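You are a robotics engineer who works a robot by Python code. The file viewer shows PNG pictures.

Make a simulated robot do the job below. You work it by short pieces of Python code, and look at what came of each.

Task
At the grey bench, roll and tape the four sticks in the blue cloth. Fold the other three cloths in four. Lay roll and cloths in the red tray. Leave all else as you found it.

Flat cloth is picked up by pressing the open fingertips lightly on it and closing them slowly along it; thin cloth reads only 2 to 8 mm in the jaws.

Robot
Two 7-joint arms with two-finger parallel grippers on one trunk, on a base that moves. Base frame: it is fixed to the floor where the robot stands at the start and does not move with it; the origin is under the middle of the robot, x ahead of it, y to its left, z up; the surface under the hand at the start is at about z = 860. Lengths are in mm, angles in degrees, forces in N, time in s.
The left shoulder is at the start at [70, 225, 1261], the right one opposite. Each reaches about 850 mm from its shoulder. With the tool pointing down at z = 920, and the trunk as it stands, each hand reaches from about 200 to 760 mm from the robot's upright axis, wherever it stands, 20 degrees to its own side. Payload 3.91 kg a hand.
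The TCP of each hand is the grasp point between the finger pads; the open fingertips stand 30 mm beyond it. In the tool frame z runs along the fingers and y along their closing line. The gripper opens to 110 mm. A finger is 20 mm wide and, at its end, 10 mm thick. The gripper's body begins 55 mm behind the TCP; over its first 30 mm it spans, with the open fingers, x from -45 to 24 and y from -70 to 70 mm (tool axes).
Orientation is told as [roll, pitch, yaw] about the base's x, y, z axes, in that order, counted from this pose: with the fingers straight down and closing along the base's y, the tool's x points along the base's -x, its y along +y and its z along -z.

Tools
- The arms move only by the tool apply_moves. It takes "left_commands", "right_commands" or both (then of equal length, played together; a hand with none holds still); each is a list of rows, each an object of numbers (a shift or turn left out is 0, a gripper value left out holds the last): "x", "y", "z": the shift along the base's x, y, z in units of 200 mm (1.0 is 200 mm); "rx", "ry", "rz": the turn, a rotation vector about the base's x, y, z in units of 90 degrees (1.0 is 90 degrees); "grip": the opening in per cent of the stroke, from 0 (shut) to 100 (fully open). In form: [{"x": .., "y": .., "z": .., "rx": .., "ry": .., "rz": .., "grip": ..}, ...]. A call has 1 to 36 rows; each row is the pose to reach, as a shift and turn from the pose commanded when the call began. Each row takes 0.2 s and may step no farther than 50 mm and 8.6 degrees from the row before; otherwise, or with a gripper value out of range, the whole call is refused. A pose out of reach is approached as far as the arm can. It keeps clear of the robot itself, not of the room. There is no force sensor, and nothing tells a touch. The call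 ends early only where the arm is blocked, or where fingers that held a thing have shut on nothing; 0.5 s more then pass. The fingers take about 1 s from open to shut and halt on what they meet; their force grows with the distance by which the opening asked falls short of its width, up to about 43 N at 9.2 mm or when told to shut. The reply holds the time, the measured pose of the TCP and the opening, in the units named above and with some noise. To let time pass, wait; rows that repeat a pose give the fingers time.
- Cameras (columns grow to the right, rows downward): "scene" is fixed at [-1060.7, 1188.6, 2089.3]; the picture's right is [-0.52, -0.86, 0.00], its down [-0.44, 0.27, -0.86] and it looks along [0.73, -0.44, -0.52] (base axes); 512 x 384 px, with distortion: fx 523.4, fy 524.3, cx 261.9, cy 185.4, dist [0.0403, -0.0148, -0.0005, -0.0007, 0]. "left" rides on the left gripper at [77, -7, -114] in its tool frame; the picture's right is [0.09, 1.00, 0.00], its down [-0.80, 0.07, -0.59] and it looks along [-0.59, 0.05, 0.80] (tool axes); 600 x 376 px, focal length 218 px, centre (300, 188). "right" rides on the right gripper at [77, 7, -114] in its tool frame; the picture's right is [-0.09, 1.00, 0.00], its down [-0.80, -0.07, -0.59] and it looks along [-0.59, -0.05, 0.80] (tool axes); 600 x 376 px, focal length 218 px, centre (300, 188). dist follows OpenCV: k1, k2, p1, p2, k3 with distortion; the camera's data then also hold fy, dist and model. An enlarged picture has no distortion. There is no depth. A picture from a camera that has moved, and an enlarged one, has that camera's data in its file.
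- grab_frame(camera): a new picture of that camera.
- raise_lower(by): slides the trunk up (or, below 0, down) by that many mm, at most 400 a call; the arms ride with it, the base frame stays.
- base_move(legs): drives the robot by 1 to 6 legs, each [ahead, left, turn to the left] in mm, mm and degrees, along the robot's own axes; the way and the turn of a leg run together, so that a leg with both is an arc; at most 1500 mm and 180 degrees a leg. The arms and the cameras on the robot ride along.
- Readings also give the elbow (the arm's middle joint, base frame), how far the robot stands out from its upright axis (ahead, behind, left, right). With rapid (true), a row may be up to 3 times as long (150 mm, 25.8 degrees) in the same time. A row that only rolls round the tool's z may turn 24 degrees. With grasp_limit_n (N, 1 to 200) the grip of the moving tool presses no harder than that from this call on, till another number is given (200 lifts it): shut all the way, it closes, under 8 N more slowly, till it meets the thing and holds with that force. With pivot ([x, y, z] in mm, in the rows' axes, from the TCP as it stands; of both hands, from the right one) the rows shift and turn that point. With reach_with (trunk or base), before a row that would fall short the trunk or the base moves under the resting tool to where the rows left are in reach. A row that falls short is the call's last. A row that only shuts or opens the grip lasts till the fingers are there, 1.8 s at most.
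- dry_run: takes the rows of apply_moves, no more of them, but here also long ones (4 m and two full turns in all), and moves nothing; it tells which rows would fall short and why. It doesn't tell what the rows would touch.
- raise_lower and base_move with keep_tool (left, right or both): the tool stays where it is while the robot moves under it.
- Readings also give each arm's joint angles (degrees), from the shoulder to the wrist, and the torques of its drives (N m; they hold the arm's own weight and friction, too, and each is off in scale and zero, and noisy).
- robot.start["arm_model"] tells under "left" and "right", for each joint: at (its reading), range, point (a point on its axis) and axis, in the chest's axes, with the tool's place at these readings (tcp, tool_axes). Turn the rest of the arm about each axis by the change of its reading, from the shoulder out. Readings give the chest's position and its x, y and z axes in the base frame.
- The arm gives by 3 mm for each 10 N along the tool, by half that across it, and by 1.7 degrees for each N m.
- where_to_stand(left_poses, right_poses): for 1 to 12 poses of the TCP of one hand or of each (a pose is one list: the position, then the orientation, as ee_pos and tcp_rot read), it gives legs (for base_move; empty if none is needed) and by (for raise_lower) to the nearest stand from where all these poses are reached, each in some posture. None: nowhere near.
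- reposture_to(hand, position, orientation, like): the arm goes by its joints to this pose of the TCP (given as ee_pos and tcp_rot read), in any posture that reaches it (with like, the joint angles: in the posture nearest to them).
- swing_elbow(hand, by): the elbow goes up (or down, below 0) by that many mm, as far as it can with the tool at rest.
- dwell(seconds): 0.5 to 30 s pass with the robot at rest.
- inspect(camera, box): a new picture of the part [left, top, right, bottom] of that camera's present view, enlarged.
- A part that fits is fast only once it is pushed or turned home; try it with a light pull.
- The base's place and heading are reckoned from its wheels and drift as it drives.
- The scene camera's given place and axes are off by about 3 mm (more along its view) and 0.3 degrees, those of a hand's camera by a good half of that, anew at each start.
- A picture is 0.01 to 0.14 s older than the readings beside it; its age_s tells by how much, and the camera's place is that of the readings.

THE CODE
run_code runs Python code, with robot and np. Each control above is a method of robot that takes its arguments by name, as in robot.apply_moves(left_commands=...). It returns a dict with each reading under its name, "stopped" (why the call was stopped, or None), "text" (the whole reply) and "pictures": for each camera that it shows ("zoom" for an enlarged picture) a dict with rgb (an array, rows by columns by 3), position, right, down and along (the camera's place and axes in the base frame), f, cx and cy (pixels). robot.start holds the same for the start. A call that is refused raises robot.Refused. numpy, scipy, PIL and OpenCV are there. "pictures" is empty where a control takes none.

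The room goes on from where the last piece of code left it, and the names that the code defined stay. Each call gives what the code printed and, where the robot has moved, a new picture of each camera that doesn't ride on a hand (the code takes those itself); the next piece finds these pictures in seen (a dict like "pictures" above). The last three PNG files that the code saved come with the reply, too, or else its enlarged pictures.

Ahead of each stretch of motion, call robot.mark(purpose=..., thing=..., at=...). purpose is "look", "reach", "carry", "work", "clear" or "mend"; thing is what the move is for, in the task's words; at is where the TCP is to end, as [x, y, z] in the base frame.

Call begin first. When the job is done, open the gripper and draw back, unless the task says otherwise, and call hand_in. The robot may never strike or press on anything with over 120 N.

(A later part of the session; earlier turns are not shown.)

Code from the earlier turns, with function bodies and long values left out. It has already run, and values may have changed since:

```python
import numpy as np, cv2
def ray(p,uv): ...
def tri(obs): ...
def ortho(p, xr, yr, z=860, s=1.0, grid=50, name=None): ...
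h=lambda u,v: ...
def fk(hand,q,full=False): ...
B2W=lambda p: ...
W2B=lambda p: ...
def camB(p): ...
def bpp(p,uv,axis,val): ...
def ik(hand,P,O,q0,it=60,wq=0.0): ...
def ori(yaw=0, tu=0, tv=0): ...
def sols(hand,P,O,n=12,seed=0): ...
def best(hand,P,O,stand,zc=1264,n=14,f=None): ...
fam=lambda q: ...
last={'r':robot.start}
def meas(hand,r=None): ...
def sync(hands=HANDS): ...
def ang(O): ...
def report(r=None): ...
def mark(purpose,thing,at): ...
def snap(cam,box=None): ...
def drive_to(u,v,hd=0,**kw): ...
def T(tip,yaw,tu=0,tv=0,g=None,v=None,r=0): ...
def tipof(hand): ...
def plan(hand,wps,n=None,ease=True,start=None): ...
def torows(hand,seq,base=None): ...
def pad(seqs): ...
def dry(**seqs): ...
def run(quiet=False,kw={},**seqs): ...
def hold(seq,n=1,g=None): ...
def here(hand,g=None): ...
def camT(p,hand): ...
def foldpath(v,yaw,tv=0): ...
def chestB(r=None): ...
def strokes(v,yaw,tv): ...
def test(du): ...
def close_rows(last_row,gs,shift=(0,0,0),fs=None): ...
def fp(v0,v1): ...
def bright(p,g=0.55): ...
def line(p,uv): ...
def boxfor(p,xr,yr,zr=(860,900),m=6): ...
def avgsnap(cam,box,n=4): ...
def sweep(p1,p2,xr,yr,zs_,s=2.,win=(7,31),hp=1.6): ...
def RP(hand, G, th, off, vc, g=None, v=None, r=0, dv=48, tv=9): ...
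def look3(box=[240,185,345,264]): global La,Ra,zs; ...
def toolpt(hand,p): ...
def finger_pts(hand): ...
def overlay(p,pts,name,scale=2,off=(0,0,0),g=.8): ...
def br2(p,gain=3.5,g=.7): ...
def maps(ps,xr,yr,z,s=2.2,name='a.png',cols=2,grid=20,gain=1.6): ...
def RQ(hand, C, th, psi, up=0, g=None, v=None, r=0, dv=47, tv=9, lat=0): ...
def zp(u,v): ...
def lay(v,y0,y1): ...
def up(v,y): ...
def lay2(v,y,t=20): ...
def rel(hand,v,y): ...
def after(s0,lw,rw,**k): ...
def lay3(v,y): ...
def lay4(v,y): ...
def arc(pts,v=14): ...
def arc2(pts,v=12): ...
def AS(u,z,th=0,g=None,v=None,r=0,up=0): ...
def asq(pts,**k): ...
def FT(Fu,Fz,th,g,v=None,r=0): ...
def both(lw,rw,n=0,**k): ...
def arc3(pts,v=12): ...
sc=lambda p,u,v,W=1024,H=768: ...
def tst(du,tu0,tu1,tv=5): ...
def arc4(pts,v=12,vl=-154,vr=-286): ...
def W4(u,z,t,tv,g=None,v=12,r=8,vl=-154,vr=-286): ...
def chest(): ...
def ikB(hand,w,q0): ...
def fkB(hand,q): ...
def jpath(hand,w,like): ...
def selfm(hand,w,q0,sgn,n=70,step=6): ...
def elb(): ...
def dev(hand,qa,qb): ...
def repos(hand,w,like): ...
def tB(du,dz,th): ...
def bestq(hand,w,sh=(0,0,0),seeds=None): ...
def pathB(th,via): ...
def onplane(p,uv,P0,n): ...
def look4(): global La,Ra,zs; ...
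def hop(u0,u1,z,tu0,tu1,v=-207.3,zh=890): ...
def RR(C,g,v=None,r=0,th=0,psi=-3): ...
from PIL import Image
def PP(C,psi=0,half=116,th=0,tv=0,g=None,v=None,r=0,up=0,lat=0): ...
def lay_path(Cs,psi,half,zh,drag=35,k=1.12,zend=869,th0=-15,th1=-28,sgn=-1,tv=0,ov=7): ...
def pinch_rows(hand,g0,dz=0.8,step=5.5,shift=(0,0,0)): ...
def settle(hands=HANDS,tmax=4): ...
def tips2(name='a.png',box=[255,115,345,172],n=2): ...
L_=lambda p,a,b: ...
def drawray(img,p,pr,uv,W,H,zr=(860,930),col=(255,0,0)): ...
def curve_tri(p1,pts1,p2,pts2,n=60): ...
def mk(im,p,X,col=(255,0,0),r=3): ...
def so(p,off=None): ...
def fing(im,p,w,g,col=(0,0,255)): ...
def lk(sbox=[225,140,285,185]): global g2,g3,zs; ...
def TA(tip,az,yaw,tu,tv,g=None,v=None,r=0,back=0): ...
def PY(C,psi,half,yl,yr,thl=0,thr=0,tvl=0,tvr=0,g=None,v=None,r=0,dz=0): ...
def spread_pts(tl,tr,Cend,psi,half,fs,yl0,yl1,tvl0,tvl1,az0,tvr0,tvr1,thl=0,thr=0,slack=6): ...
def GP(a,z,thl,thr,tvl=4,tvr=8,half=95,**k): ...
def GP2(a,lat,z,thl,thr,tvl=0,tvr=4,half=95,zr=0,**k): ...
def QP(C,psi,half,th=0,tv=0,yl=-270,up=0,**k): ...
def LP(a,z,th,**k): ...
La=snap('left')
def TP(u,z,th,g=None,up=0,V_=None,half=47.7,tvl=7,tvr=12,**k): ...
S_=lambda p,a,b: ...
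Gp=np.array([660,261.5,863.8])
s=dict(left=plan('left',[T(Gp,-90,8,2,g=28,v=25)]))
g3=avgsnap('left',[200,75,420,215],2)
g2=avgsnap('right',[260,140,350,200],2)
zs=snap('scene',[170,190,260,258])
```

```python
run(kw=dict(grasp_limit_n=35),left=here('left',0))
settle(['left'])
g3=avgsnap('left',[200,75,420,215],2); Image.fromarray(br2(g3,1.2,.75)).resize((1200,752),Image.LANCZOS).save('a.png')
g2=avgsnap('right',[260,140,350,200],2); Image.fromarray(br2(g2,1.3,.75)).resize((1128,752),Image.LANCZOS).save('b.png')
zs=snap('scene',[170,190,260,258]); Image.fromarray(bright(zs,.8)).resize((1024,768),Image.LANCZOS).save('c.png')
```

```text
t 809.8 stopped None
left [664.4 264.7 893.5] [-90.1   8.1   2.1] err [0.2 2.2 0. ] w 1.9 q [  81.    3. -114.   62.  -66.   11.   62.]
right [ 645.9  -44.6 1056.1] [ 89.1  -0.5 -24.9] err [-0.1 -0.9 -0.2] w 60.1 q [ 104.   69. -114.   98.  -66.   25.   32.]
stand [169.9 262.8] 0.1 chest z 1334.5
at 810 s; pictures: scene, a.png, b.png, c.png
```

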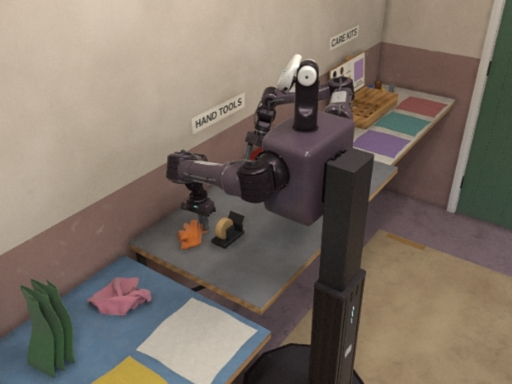

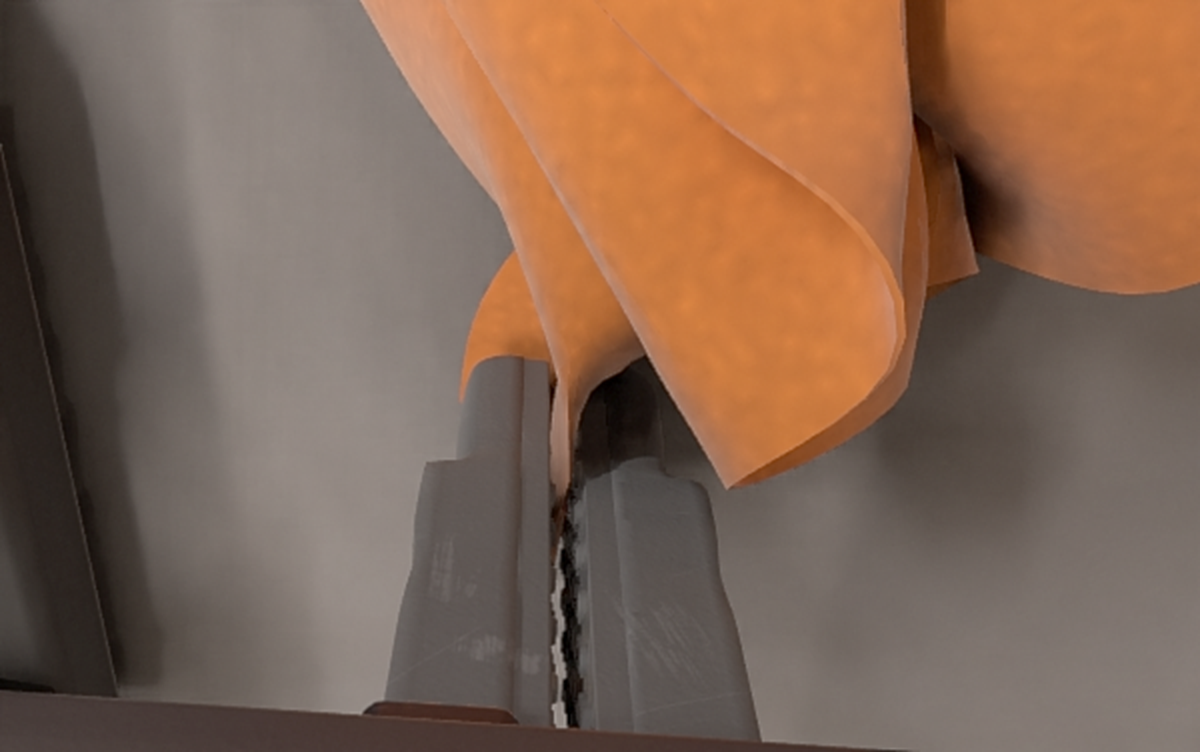

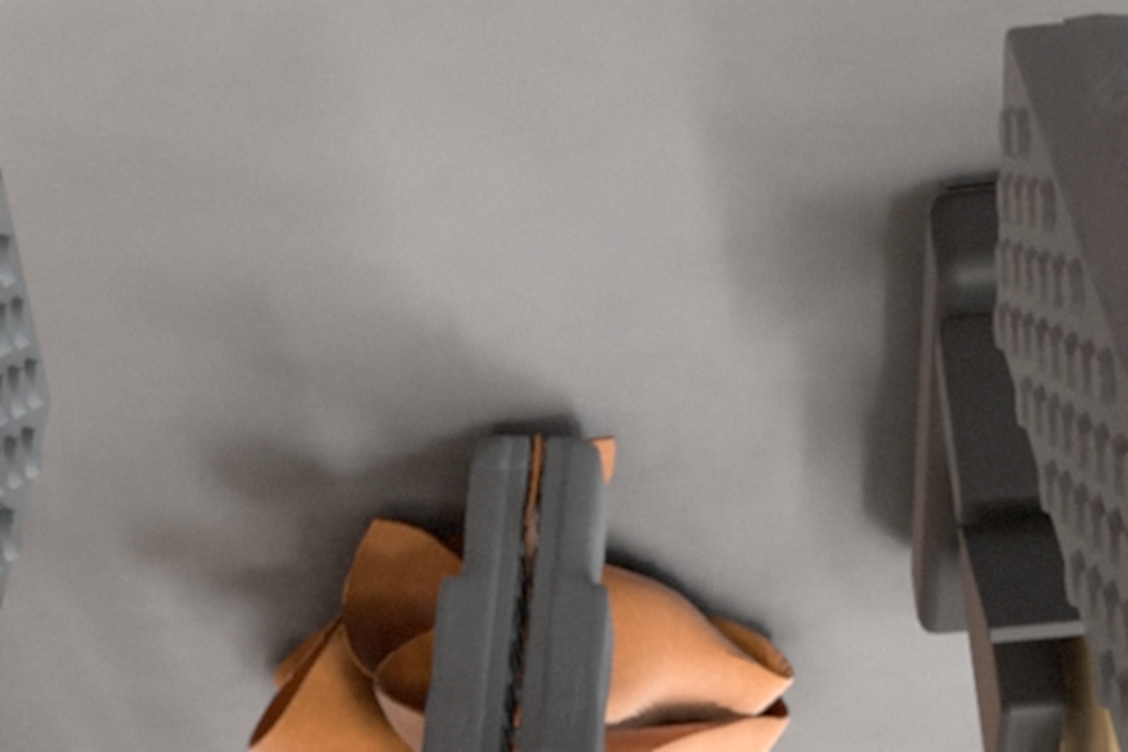

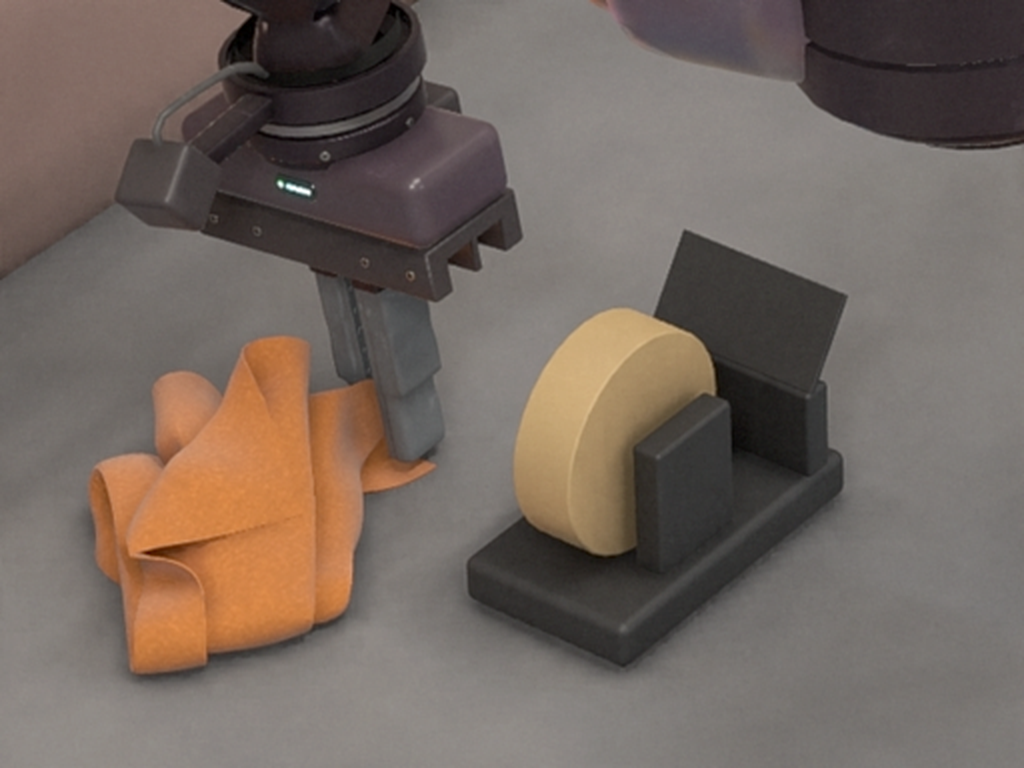

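```python
wl=[T([664,275,930],-90,6,4,v=30,r=30),T([675,300,1080],-90,2,10,v=44,r=40),T([680,292,1250],-90,0,18)]
s=dict(left=plan('left',wl))
r=dry(**s)
if 'every row' in r['text']:
    mark('carry','orange cloth',wl[-1]['P'])
    try: run(kw=dict(grasp_limit_n=30),**s)
    except RuntimeError as e: print(e)
    look3([150,120,270,260])
    zs=snap('scene',[130,140,290,260]); Image.fromarray(bright(zs,.8)).resize((1024,768),Image.LANCZOS).save('c.png')
```

```text
11 rows: every row is in reach
t 812.6 stopped None
left [ 680.   303.1 1278.5] [-89.8   0.1  17.8] err [ 0.   1.8 -0. ] w 2.1 q [ 129.   25. -109.   90.  -70.   42.   72.]
right [ 646.3  -44.5 1056. ] [ 89.1  -0.5 -24.9] err [ 0.3 -0.9 -0.3] w 60.1 q [ 104.   69. -114.   98.  -66.   25.   32.]
stand [169.9 262.8] 0.1 chest z 1334.1
at 816 s; pictures: scene, a.png, b.png, c.png
```

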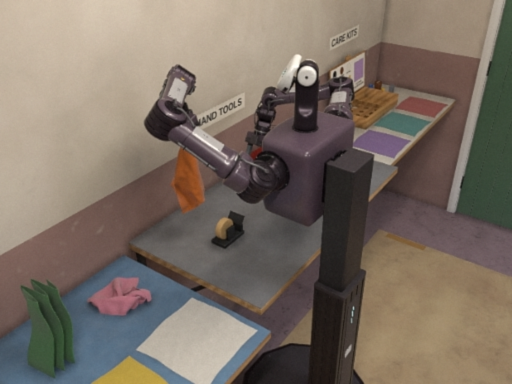

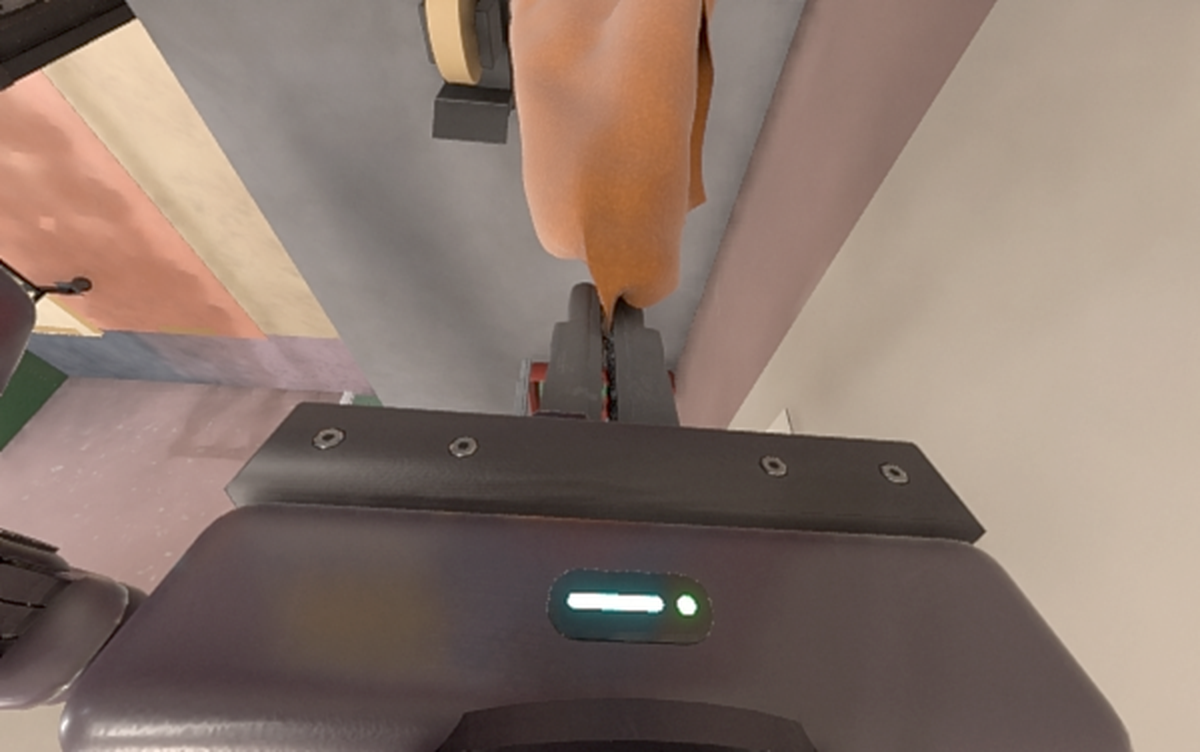

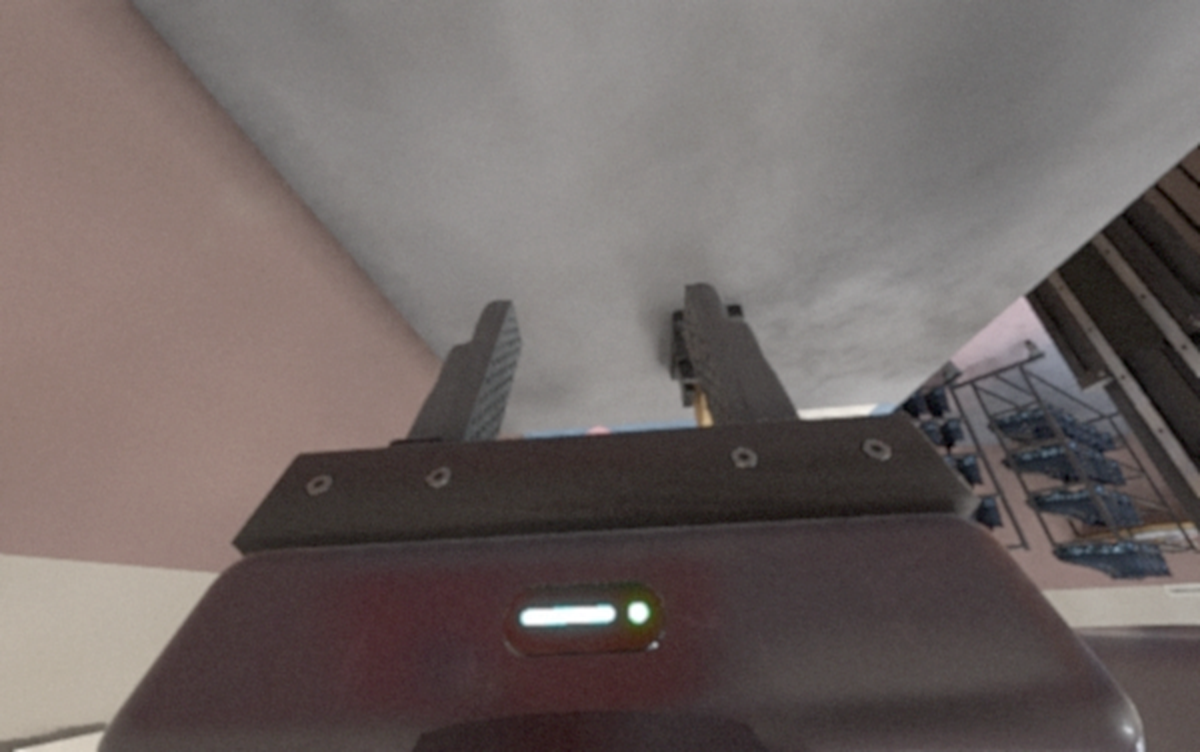

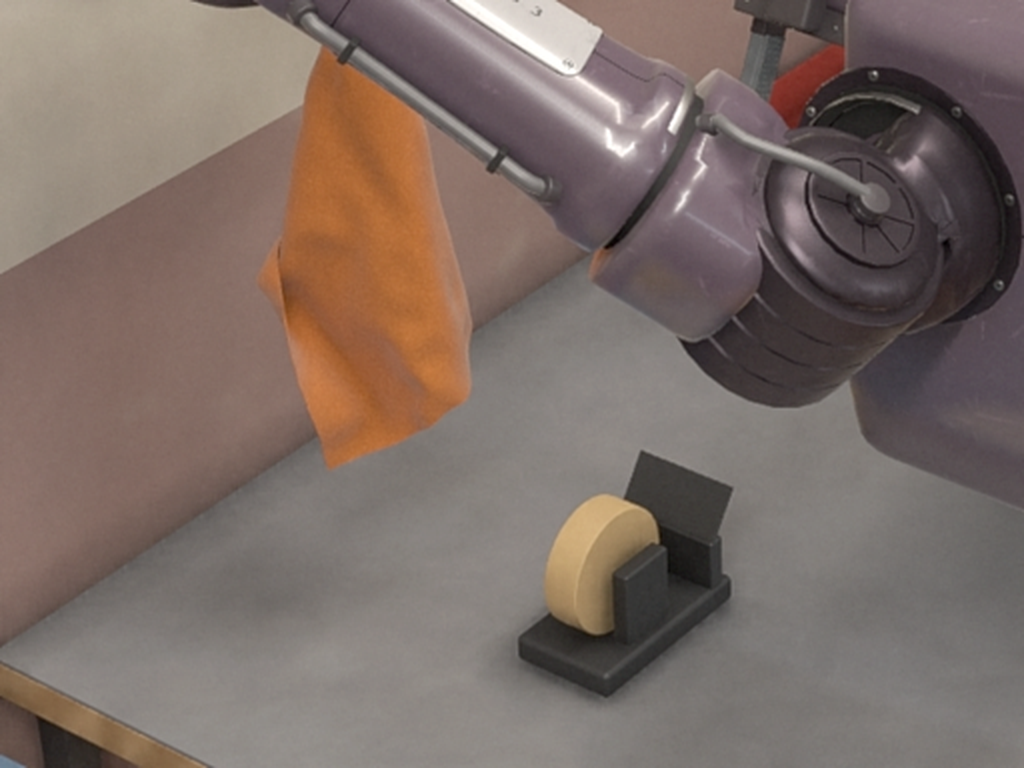

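```python
z0=zs; L0=La
for uv in [(333,467),(470,395),(260,283)]:
    print(uv,[bpp(so(zs,(-8,11,0)),S_(zs,*uv),0,u).round() for u in (650,690,730)])
mark('carry','orange cloth',[627,-49,1278])
drive_to(117,-88)
print(tipof('left'),tipof('right'))
look3([222,130,302,190])
```

```text
(333, 467) [array([ 650.,  396., 1021.]), array([690., 357., 984.]), array([730., 317., 947.])]
(470, 395) [array([ 650.,  278., 1007.]), array([690., 234., 970.]), array([730., 190., 932.])]
(260, 283) [array([ 650.,  438., 1164.]), array([ 690.,  400., 1131.]), array([ 730.,  361., 1099.])]
t 819.8 stopped None
left [ 627.8  -51.6 1279.3] [-90.    0.1  17.7] err [0. 0. 0.] w 2.1 q [ 129.   25. -109.   90.  -70.   42.   72.]
right [ 593.  -398.7 1056. ] [ 89.   -0.5 -24.9] err [0. 0. 0.] w 60.1 q [ 104.   69. -114.   98.  -66.   25.   32.]
stand [119.3 -91.7] -0.2 chest z 1334.1
[ 627.7  -60.7 1250.7] [ 593.2 -386.  1028.8]
at 822 s; pictures: scene, a.png, b.png, c.png
```

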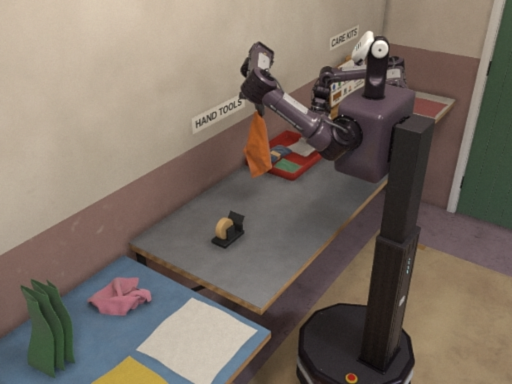

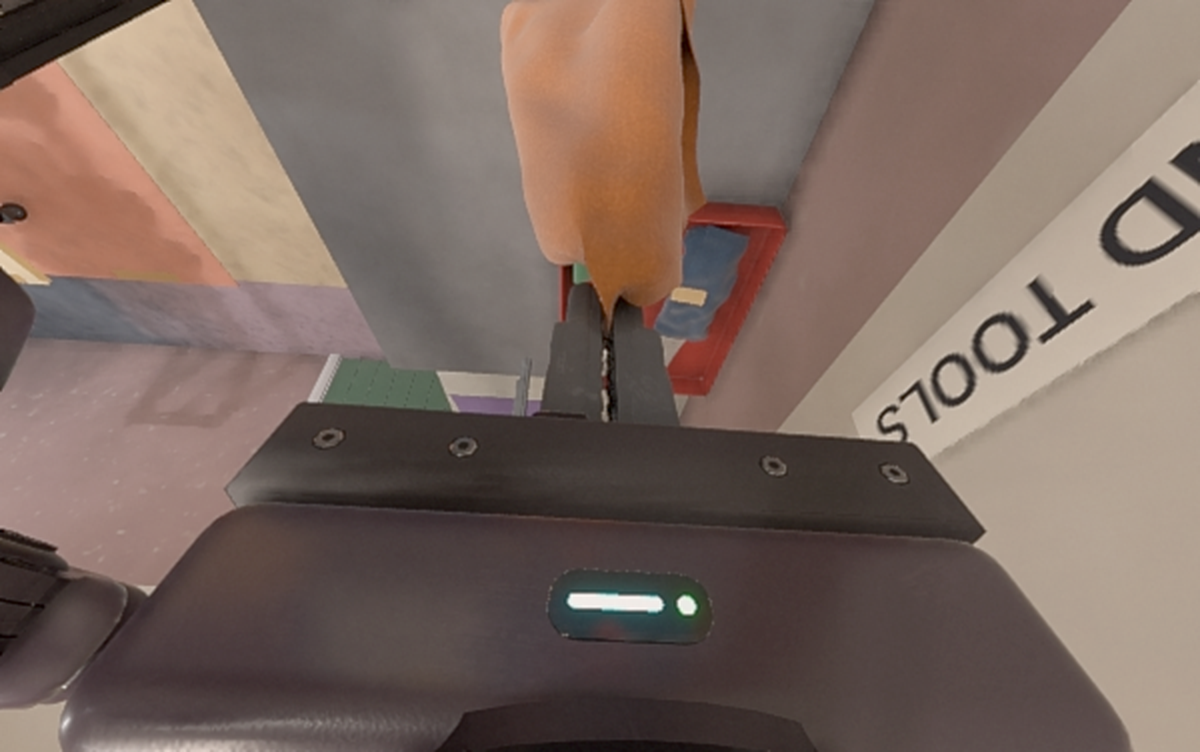

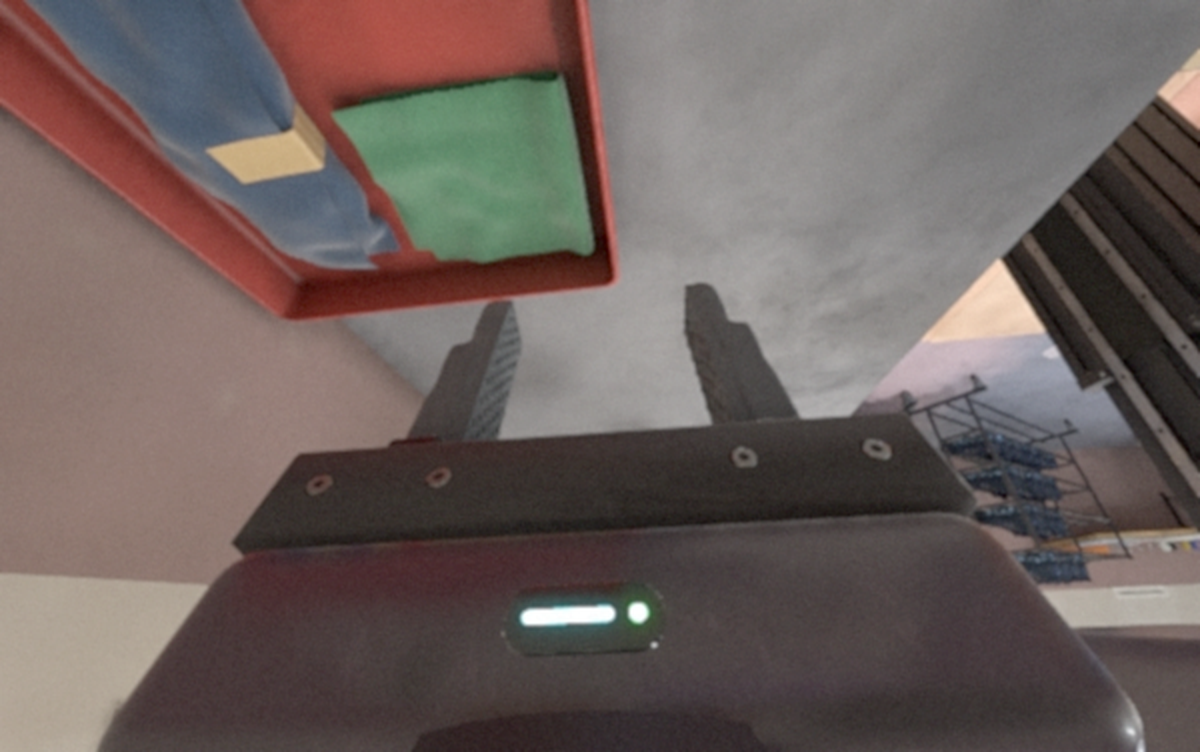

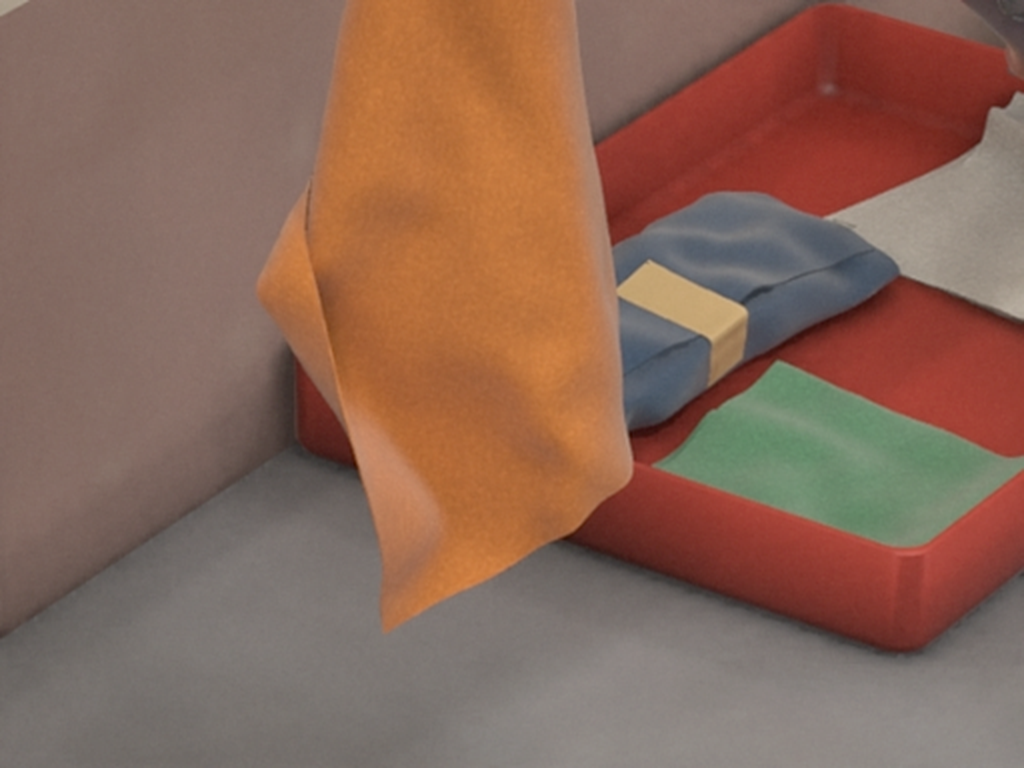

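```python
zs=avgsnap('scene',[200,96,312,180],3); Image.fromarray(br2(zs,1.4,.75)).resize((1024,768),Image.LANCZOS).save('c.png')
g3=avgsnap('left',[170,0,440,170],3); Image.fromarray(br2(g3,1.2,.75)).resize((1200,752),Image.LANCZOS).save('a.png')
print(robot.start['arm_model']['left'].keys() if isinstance(robot.start['arm_model']['left'],dict) else '')
am=robot.start['arm_model']['left']; print([j['range'] for j in am['joints']] if 'joints' in am else am)
```

```text
dict_keys(['at', 'range', 'point', 'axis', 'slides', 'tcp', 'tool_axes'])
{'at': [15.52, 114.74, -16.01, 106.8, -83.63, 23.03, 101.34], 'range': [[-66.0, 170.0], [-23.0, 147.0], [-147.0, 147.0], [2.0, 144.0], [-84.0, 84.0], [-115.0, 115.0], [-172.0, 172.0]], 'point': [[66.3, 152.0, -2.3], [66.3, 222.0, -2.1], [56.1, 303.6, 34.3], [52.2, 496.5, 119.8], [336.1, 471.2, 99.4], [342.1, 500.1, 30.5], [342.3, 500.2, -24.5]], 'axis': [[0.0, -1.0, -0.0024], [0.9628, -0.0006, 0.2703], [0.1131, -0.9073, -0.405], [-0.0295, 0.4044, -0.9141], [-0.1788, -0.9019, -0.3932], [-0.9806, 0.1958, -0.0031], [-0.0035, -0.0016, 1.0]], 'slides': [False, False, False, False, False, False, False], 'tcp': [342.7, 500.4, -159.5], 'tool_axes': [[-1.0, -0.0009, -0.0035], [-0.0009, 1.0, 0.0016], [0.0035, 0.0016, -1.0]]}
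at 825 s; pictures: c.png, a.png
```

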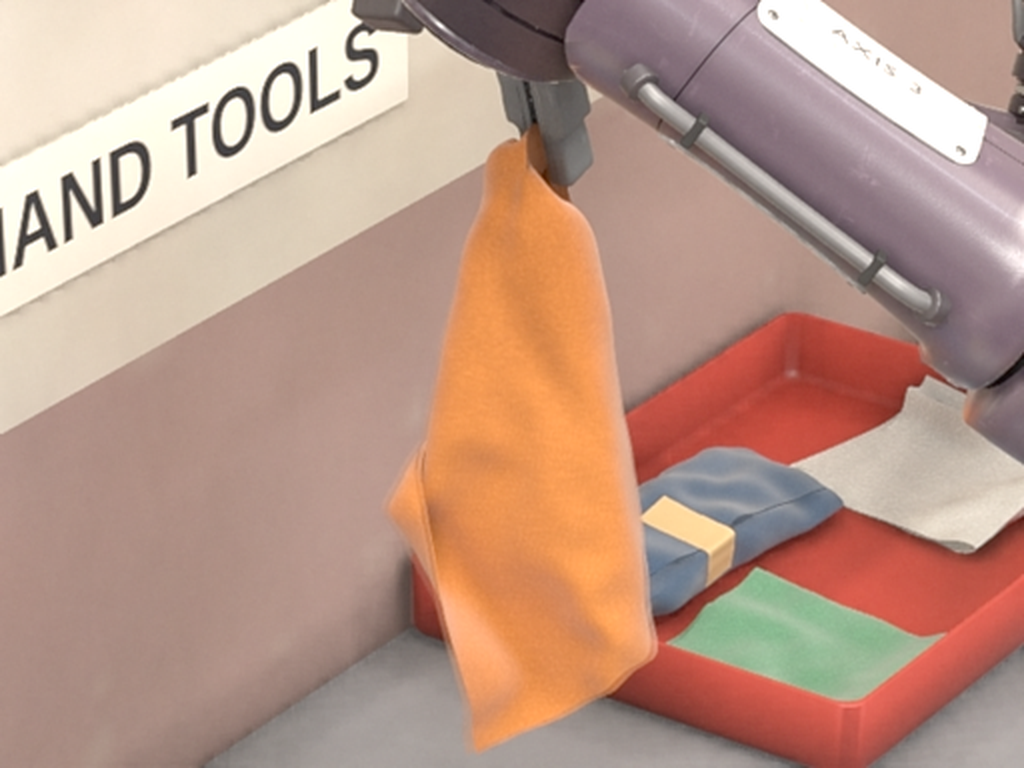

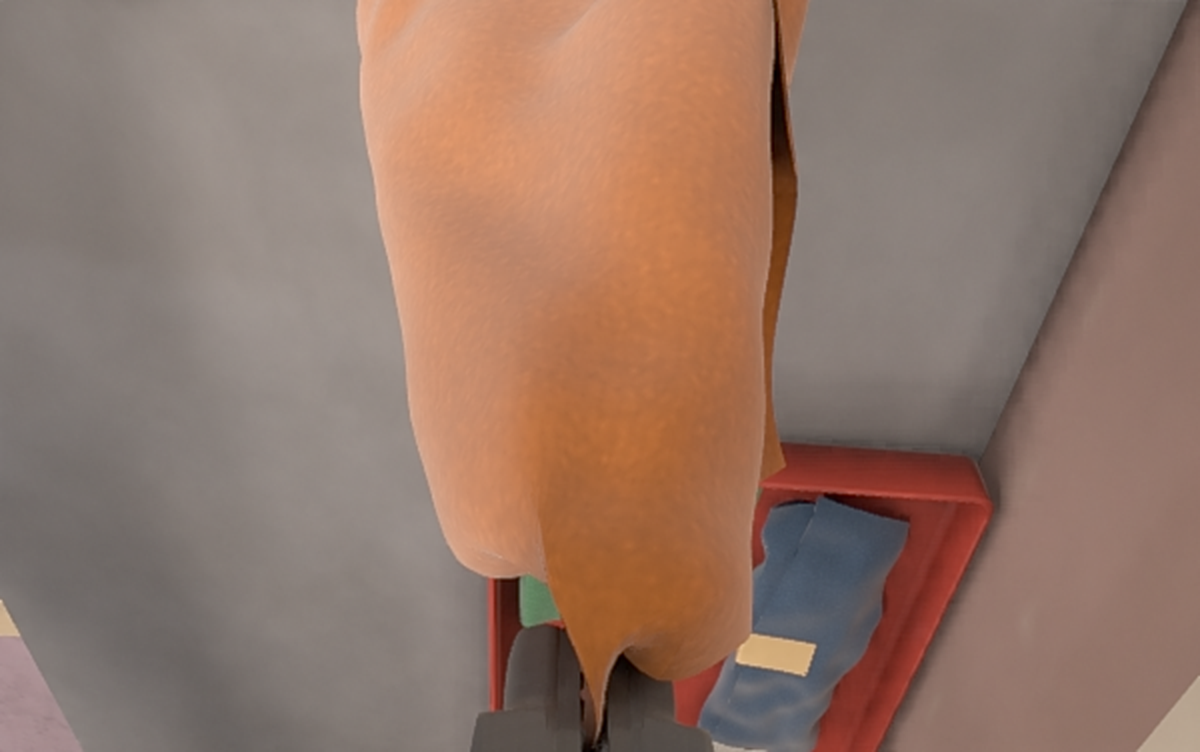

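```python
tl=tipof('left')
def onray(p,uv,dists):
    d_=np.ravel(ray(p,uv)); o=np.array(p['position']); return [o+d_*t for t in dists]
for X in onray(g3,L_(g3,785,467),[280,320,360,400]): print(X.round(),np.linalg.norm(X-tl).round())
print('fold',[ (X.round(),np.linalg.norm(X-tl).round()) for X in onray(g3,L_(g3,797,180),[280,320,360])])
print('scene',[bpp(so(zs,(-3,13,0)),S_(zs,387,510),0,u).round() for u in (640,670,700,730)])
print(bpp(so(zs,(-3,13,0)),S_(zs,540,195),0,628))
La=snap('left'); Image.fromarray(bright(La,.7)).resize((1200,752),Image.LANCZOS).save('a.png')
```

```text
[ 682.  -90. 1134.] 132.0
[ 691. -111. 1101.] 170.0
[ 699. -131. 1068.] 208.0
[ 708. -152. 1035.] 247.0
fold [(array([ 673.,  -34., 1105.]), np.float64(155.0)), (array([ 680.,  -46., 1068.]), np.float64(191.0)), (array([ 688.,  -59., 1031.]), np.float64(228.0))]
scene [array([ 640.,   49., 1127.]), array([ 670.,    9., 1101.]), array([ 700.,  -30., 1076.]), array([ 730.,  -69., 1050.])]
[ 628.   -50.7 1243.1]
at 825 s; pictures: a.png
```

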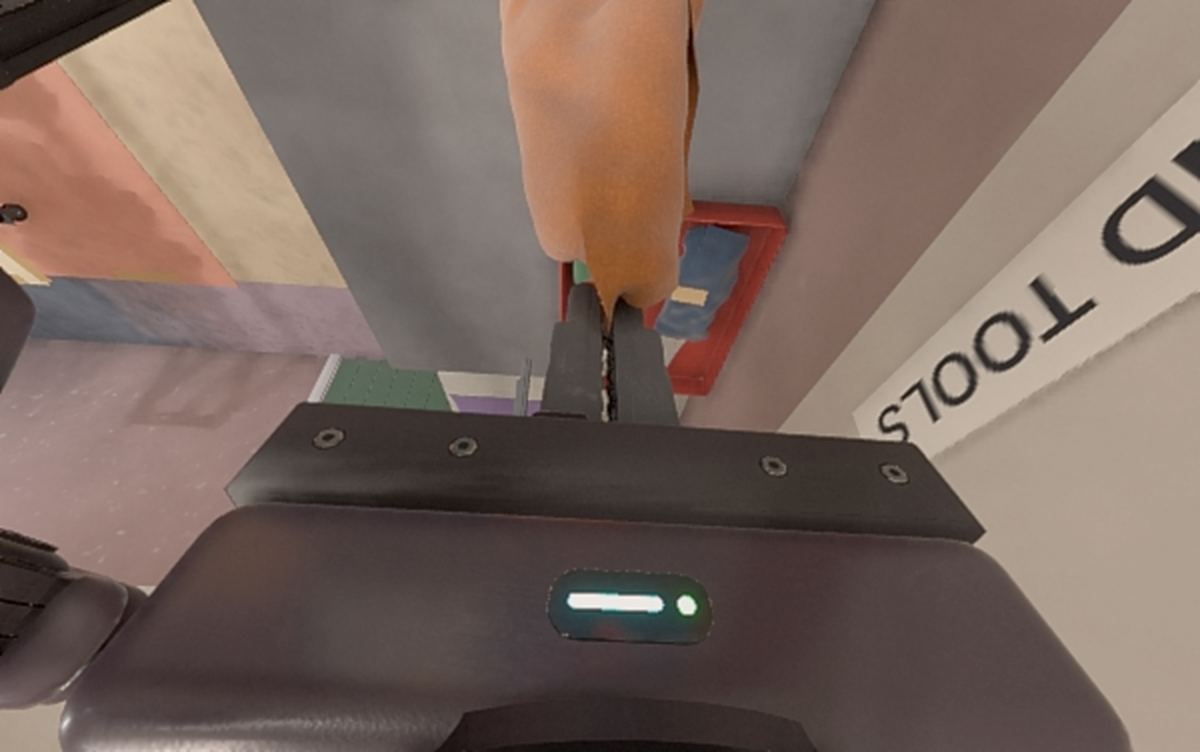

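```python
wr=[T([690,-262,1085],90,0,-72,g=30)]
s=dict(right=plan('right',wr)); r=dry(**s)
if 'every row' in r['text']:
    mark('reach','orange cloth',wr[-1]['P'])
    try: run(kw=dict(grasp_limit_n=200),**s)
    except RuntimeError as e: print(e)
    La=snap('left'); Ra=snap('right'); zs=avgsnap('scene',[200,96,312,180],2)
    g3=avgsnap('left',[170,0,440,170],2); Image.fromarray(br2(g3,1.2,.75)).resize((1200,752),Image.LANCZOS).save('a.png')
    Image.fromarray(bright(Ra,.7)).resize((1200,752),Image.LANCZOS).save('b.png')
    Image.fromarray(br2(zs,1.4,.75)).resize((1024,768),Image.LANCZOS).save('c.png')
```

```text
7 rows: every row is in reach
t 828.3 stopped None
left [ 628.2  -50.6 1278.9] [-89.9   0.1  17.8] err [ 0.4  1.  -0.4] w 2.1 q [ 129.   25. -109.   90.  -70.   42.   72.]
right [ 689.9 -287.3 1096.1] [ 90.1   0.2 -72. ] err [-0.1  3.2  1.8] w 29.1 q [ 78.  55. -94.  72. -36.  63.  41.]
stand [119.3 -91.7] -0.1 chest z 1334.1
at 828 s; pictures: scene, a.png, b.png, c.png
```

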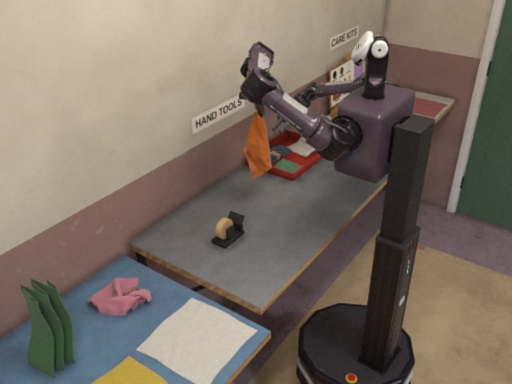

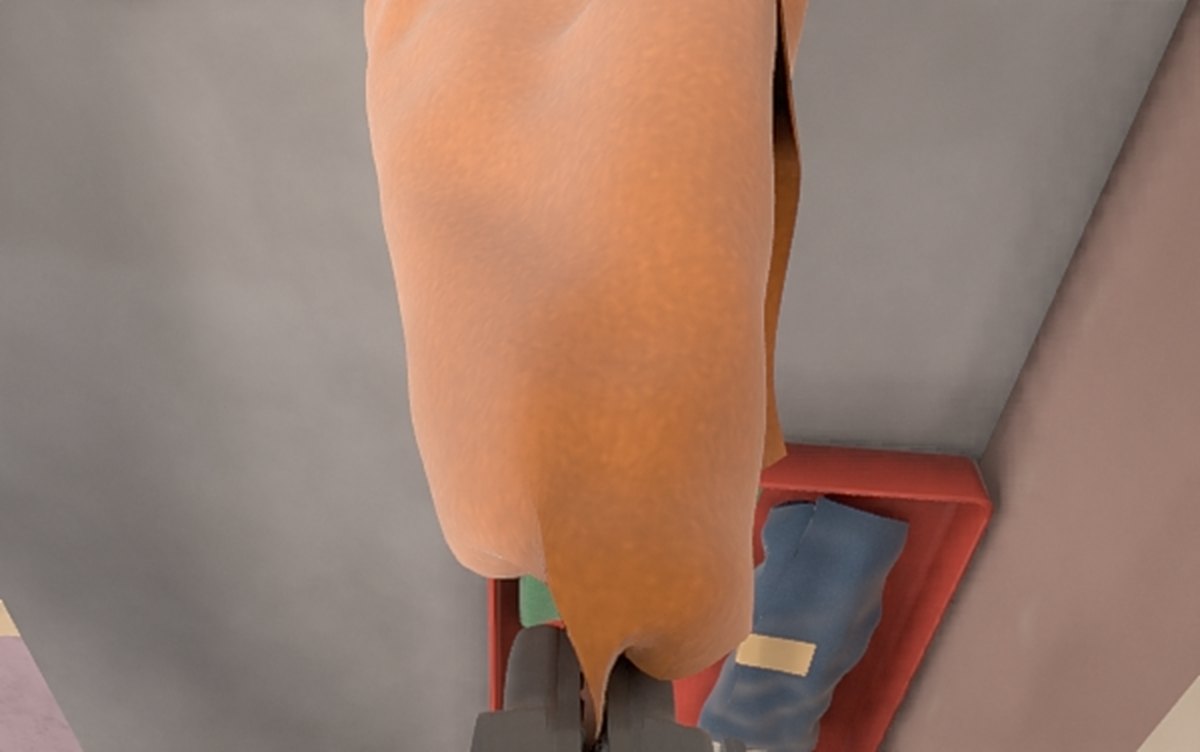

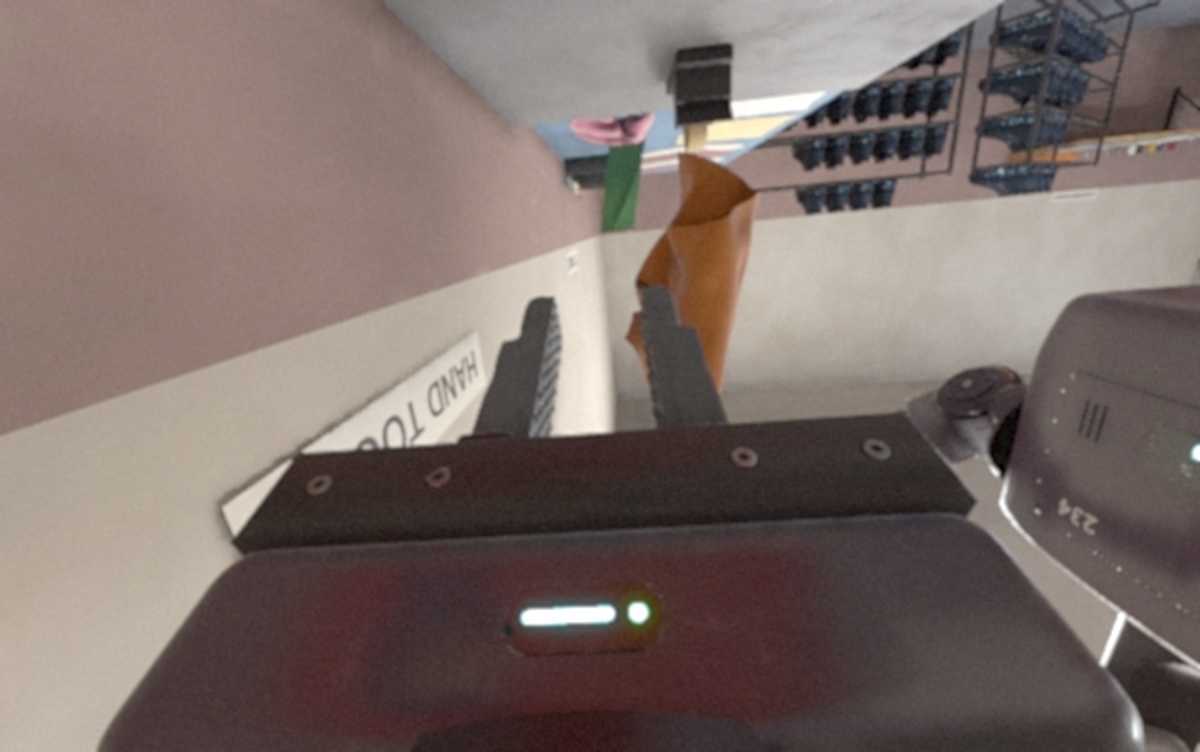

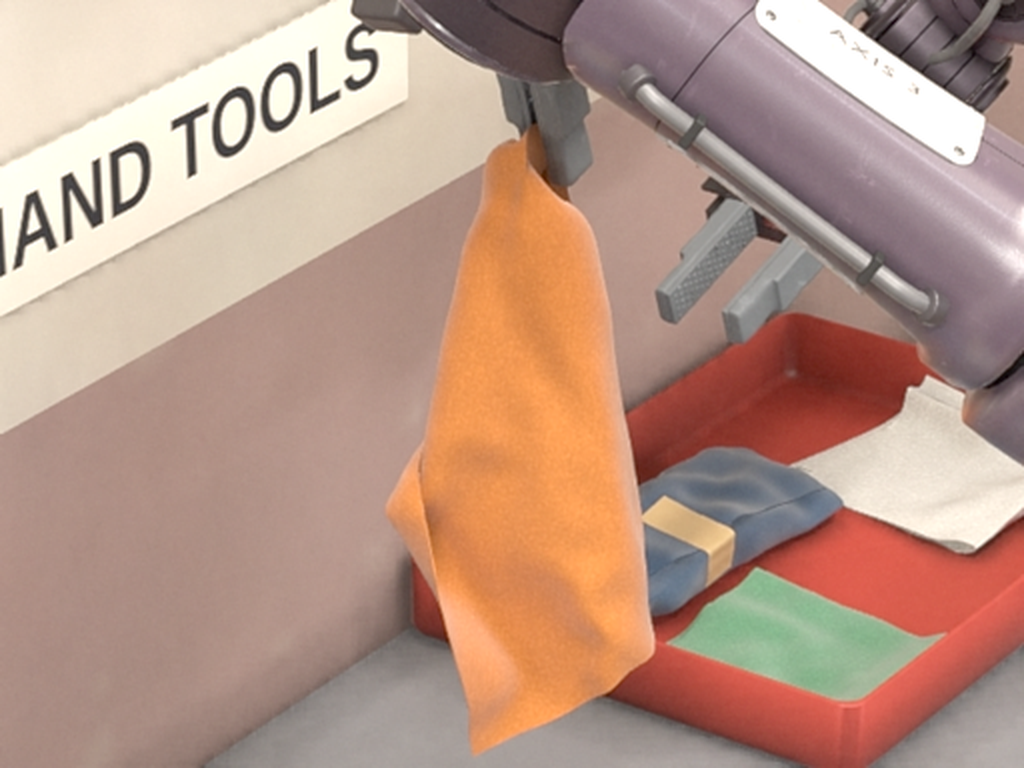

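```python
g2=avgsnap('right',[270,65,410,215],3); print(g2['rgb'].shape)
im=Image.fromarray(br2(g2,1.7,.7)); im=im.resize((int(im.width*1000/im.height),1000),Image.LANCZOS); print(im.size); im.save('b.png')
g3=avgsnap('left',[170,0,440,170],2); Image.fromarray(br2(g3,1.2,.75)).resize((1200,752),Image.LANCZOS).save('a.png')
print(tri([(g3,L_(g3,787,457)),(Ra,h(627,337))]))
print(tri([(g3,L_(g3,800,170)),(Ra,h(637,283))]))
print(tri([(so(zs,(-3,13,0)),S_(zs,387,510)),(Ra,h(637,283))]))
print(tri([(so(zs,(-3,13,0)),S_(zs,472,755)),(Ra,h(680,153))]))
print(tri([(so(zs,(-3,13,0)),S_(zs,652,655)),(Ra,h(755,193))]))
```

```text
(376, 600, 3)
(1595, 1000)
(array([ 678.9,  -83.7, 1138.1]), [array([-3.1, -1. ]), array([-1. ,  0.4])])
(array([ 668.8,  -31.6, 1103.3]), [array([-9.2, -1.5]), array([-2.4,  0.7])])
(array([ 662. ,   20. , 1108.4]), [array([-0.2, -0. ]), array([ 0., -0.])])
(array([616.9,  19.3, 996.6]), [array([0.1, 0.3]), array([-0.2,  0.2])])
(array([ 565.4,  -44.3, 1037.6]), [array([-3. , -1.6]), array([ 1.8, -1.1])])
at 828 s; pictures: b.png, a.png
```

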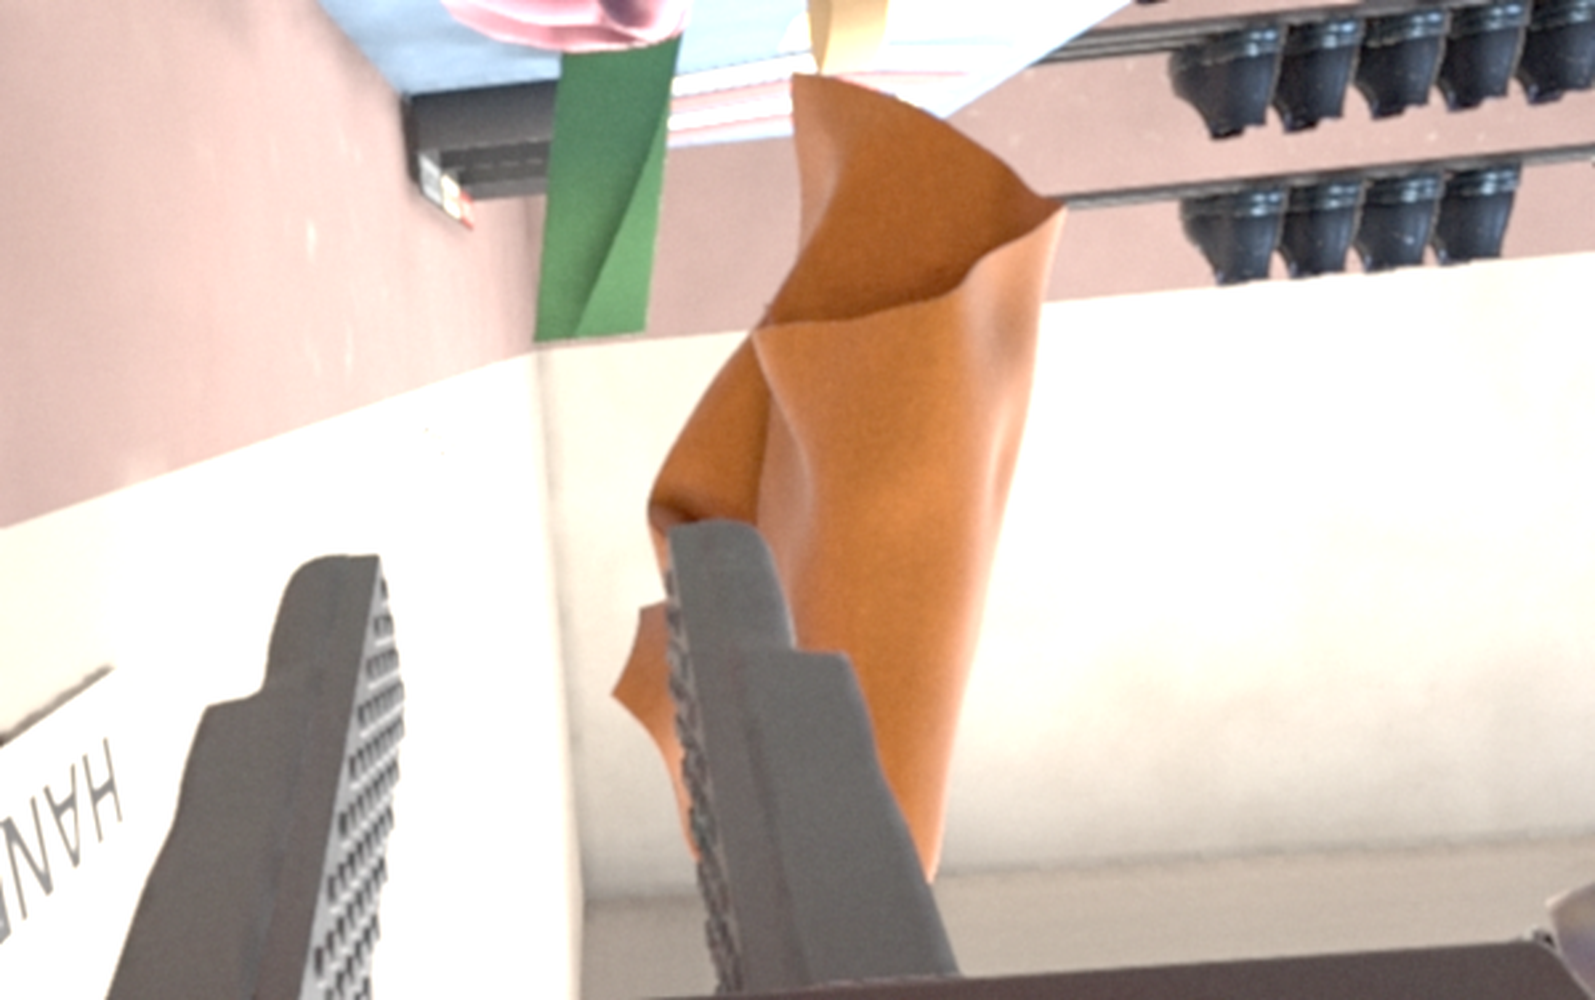

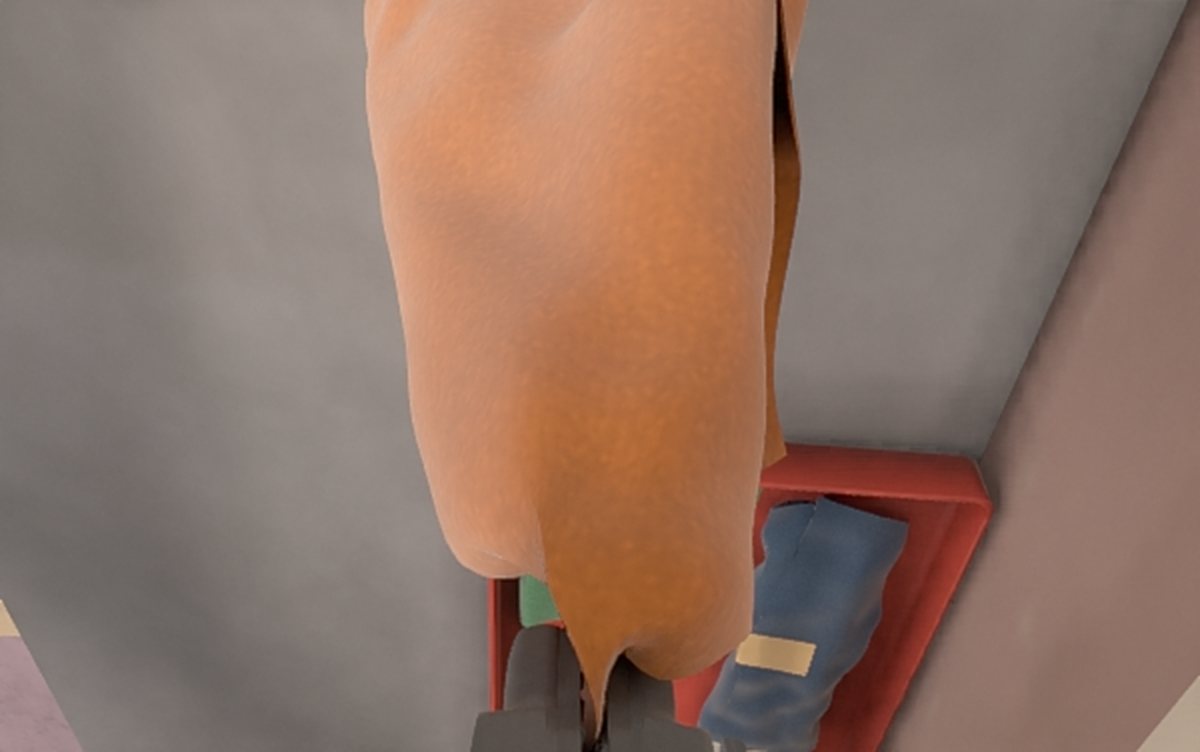

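```python
Z=lambda p,a,b: sc(p,a,b,1595,1000)
g2a=g2
print(tri([(g3,L_(g3,787,457)),(g2,Z(g2,612,692))]))
print(tri([(g3,L_(g3,800,170)),(g2,Z(g2,640,607))]))
print(tri([(g3,L_(g3,775,350)),(g2,Z(g2,640,607))]))
wr=[T([675,-140,1168],90,0,-74,g=30)]
s=dict(right=plan('right',wr)); r=dry(**s)
if 'every row' in r['text']:
    mark('reach','orange cloth',wr[-1]['P'])
    try: run(kw=dict(grasp_limit_n=200),**s)
    except RuntimeError as e: print(e)
    Ra=snap('right'); zs=avgsnap('scene',[200,96,312,180],2)
    g3=avgsnap('left',[170,0,440,170],2); Image.fromarray(br2(g3,1.2,.75)).resize((1200,752),Image.LANCZOS).save('a.png')
    g2=avgsnap('right',[170,40,450,216],3); Image.fromarray(br2(g2,1.5,.7)).resize((1595,1000),Image.LANCZOS).save('b.png')
    Image.fromarray(br2(zs,1.4,.75)).resize((1024,768),Image.LANCZOS).save('c.png')
```

```text
(array([ 679.8,  -83.7, 1138.3]), [array([-1.3, -0.4]), array([-1. ,  0.5])])
(array([ 668.7,  -22.9, 1129.4]), [array([1.5, 0.3]), array([ 0.8, -0.2])])
(array([ 672.3,  -64.6, 1122.3]), [array([-3.2, -0.7]), array([-2.4,  0.8])])
5 rows: every row is in reach
t 829.9 stopped None
left [ 628.2  -50.3 1278.8] [-89.9   0.1  17.8] err [ 0.5  1.3 -0.5] w 2.1 q [ 129.   25. -109.   90.  -70.   42.   72.]
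right [ 674.9 -164.6 1177.6] [ 90.1   0.2 -74. ] err [-0.1  4.2  1.3] w 29.1 q [ 77.  53. -82.  90. -31.  47.  59.]
stand [119.3 -91.7] -0.1 chest z 1334.2
at 830 s; pictures: scene, a.png, b.png, c.png
```

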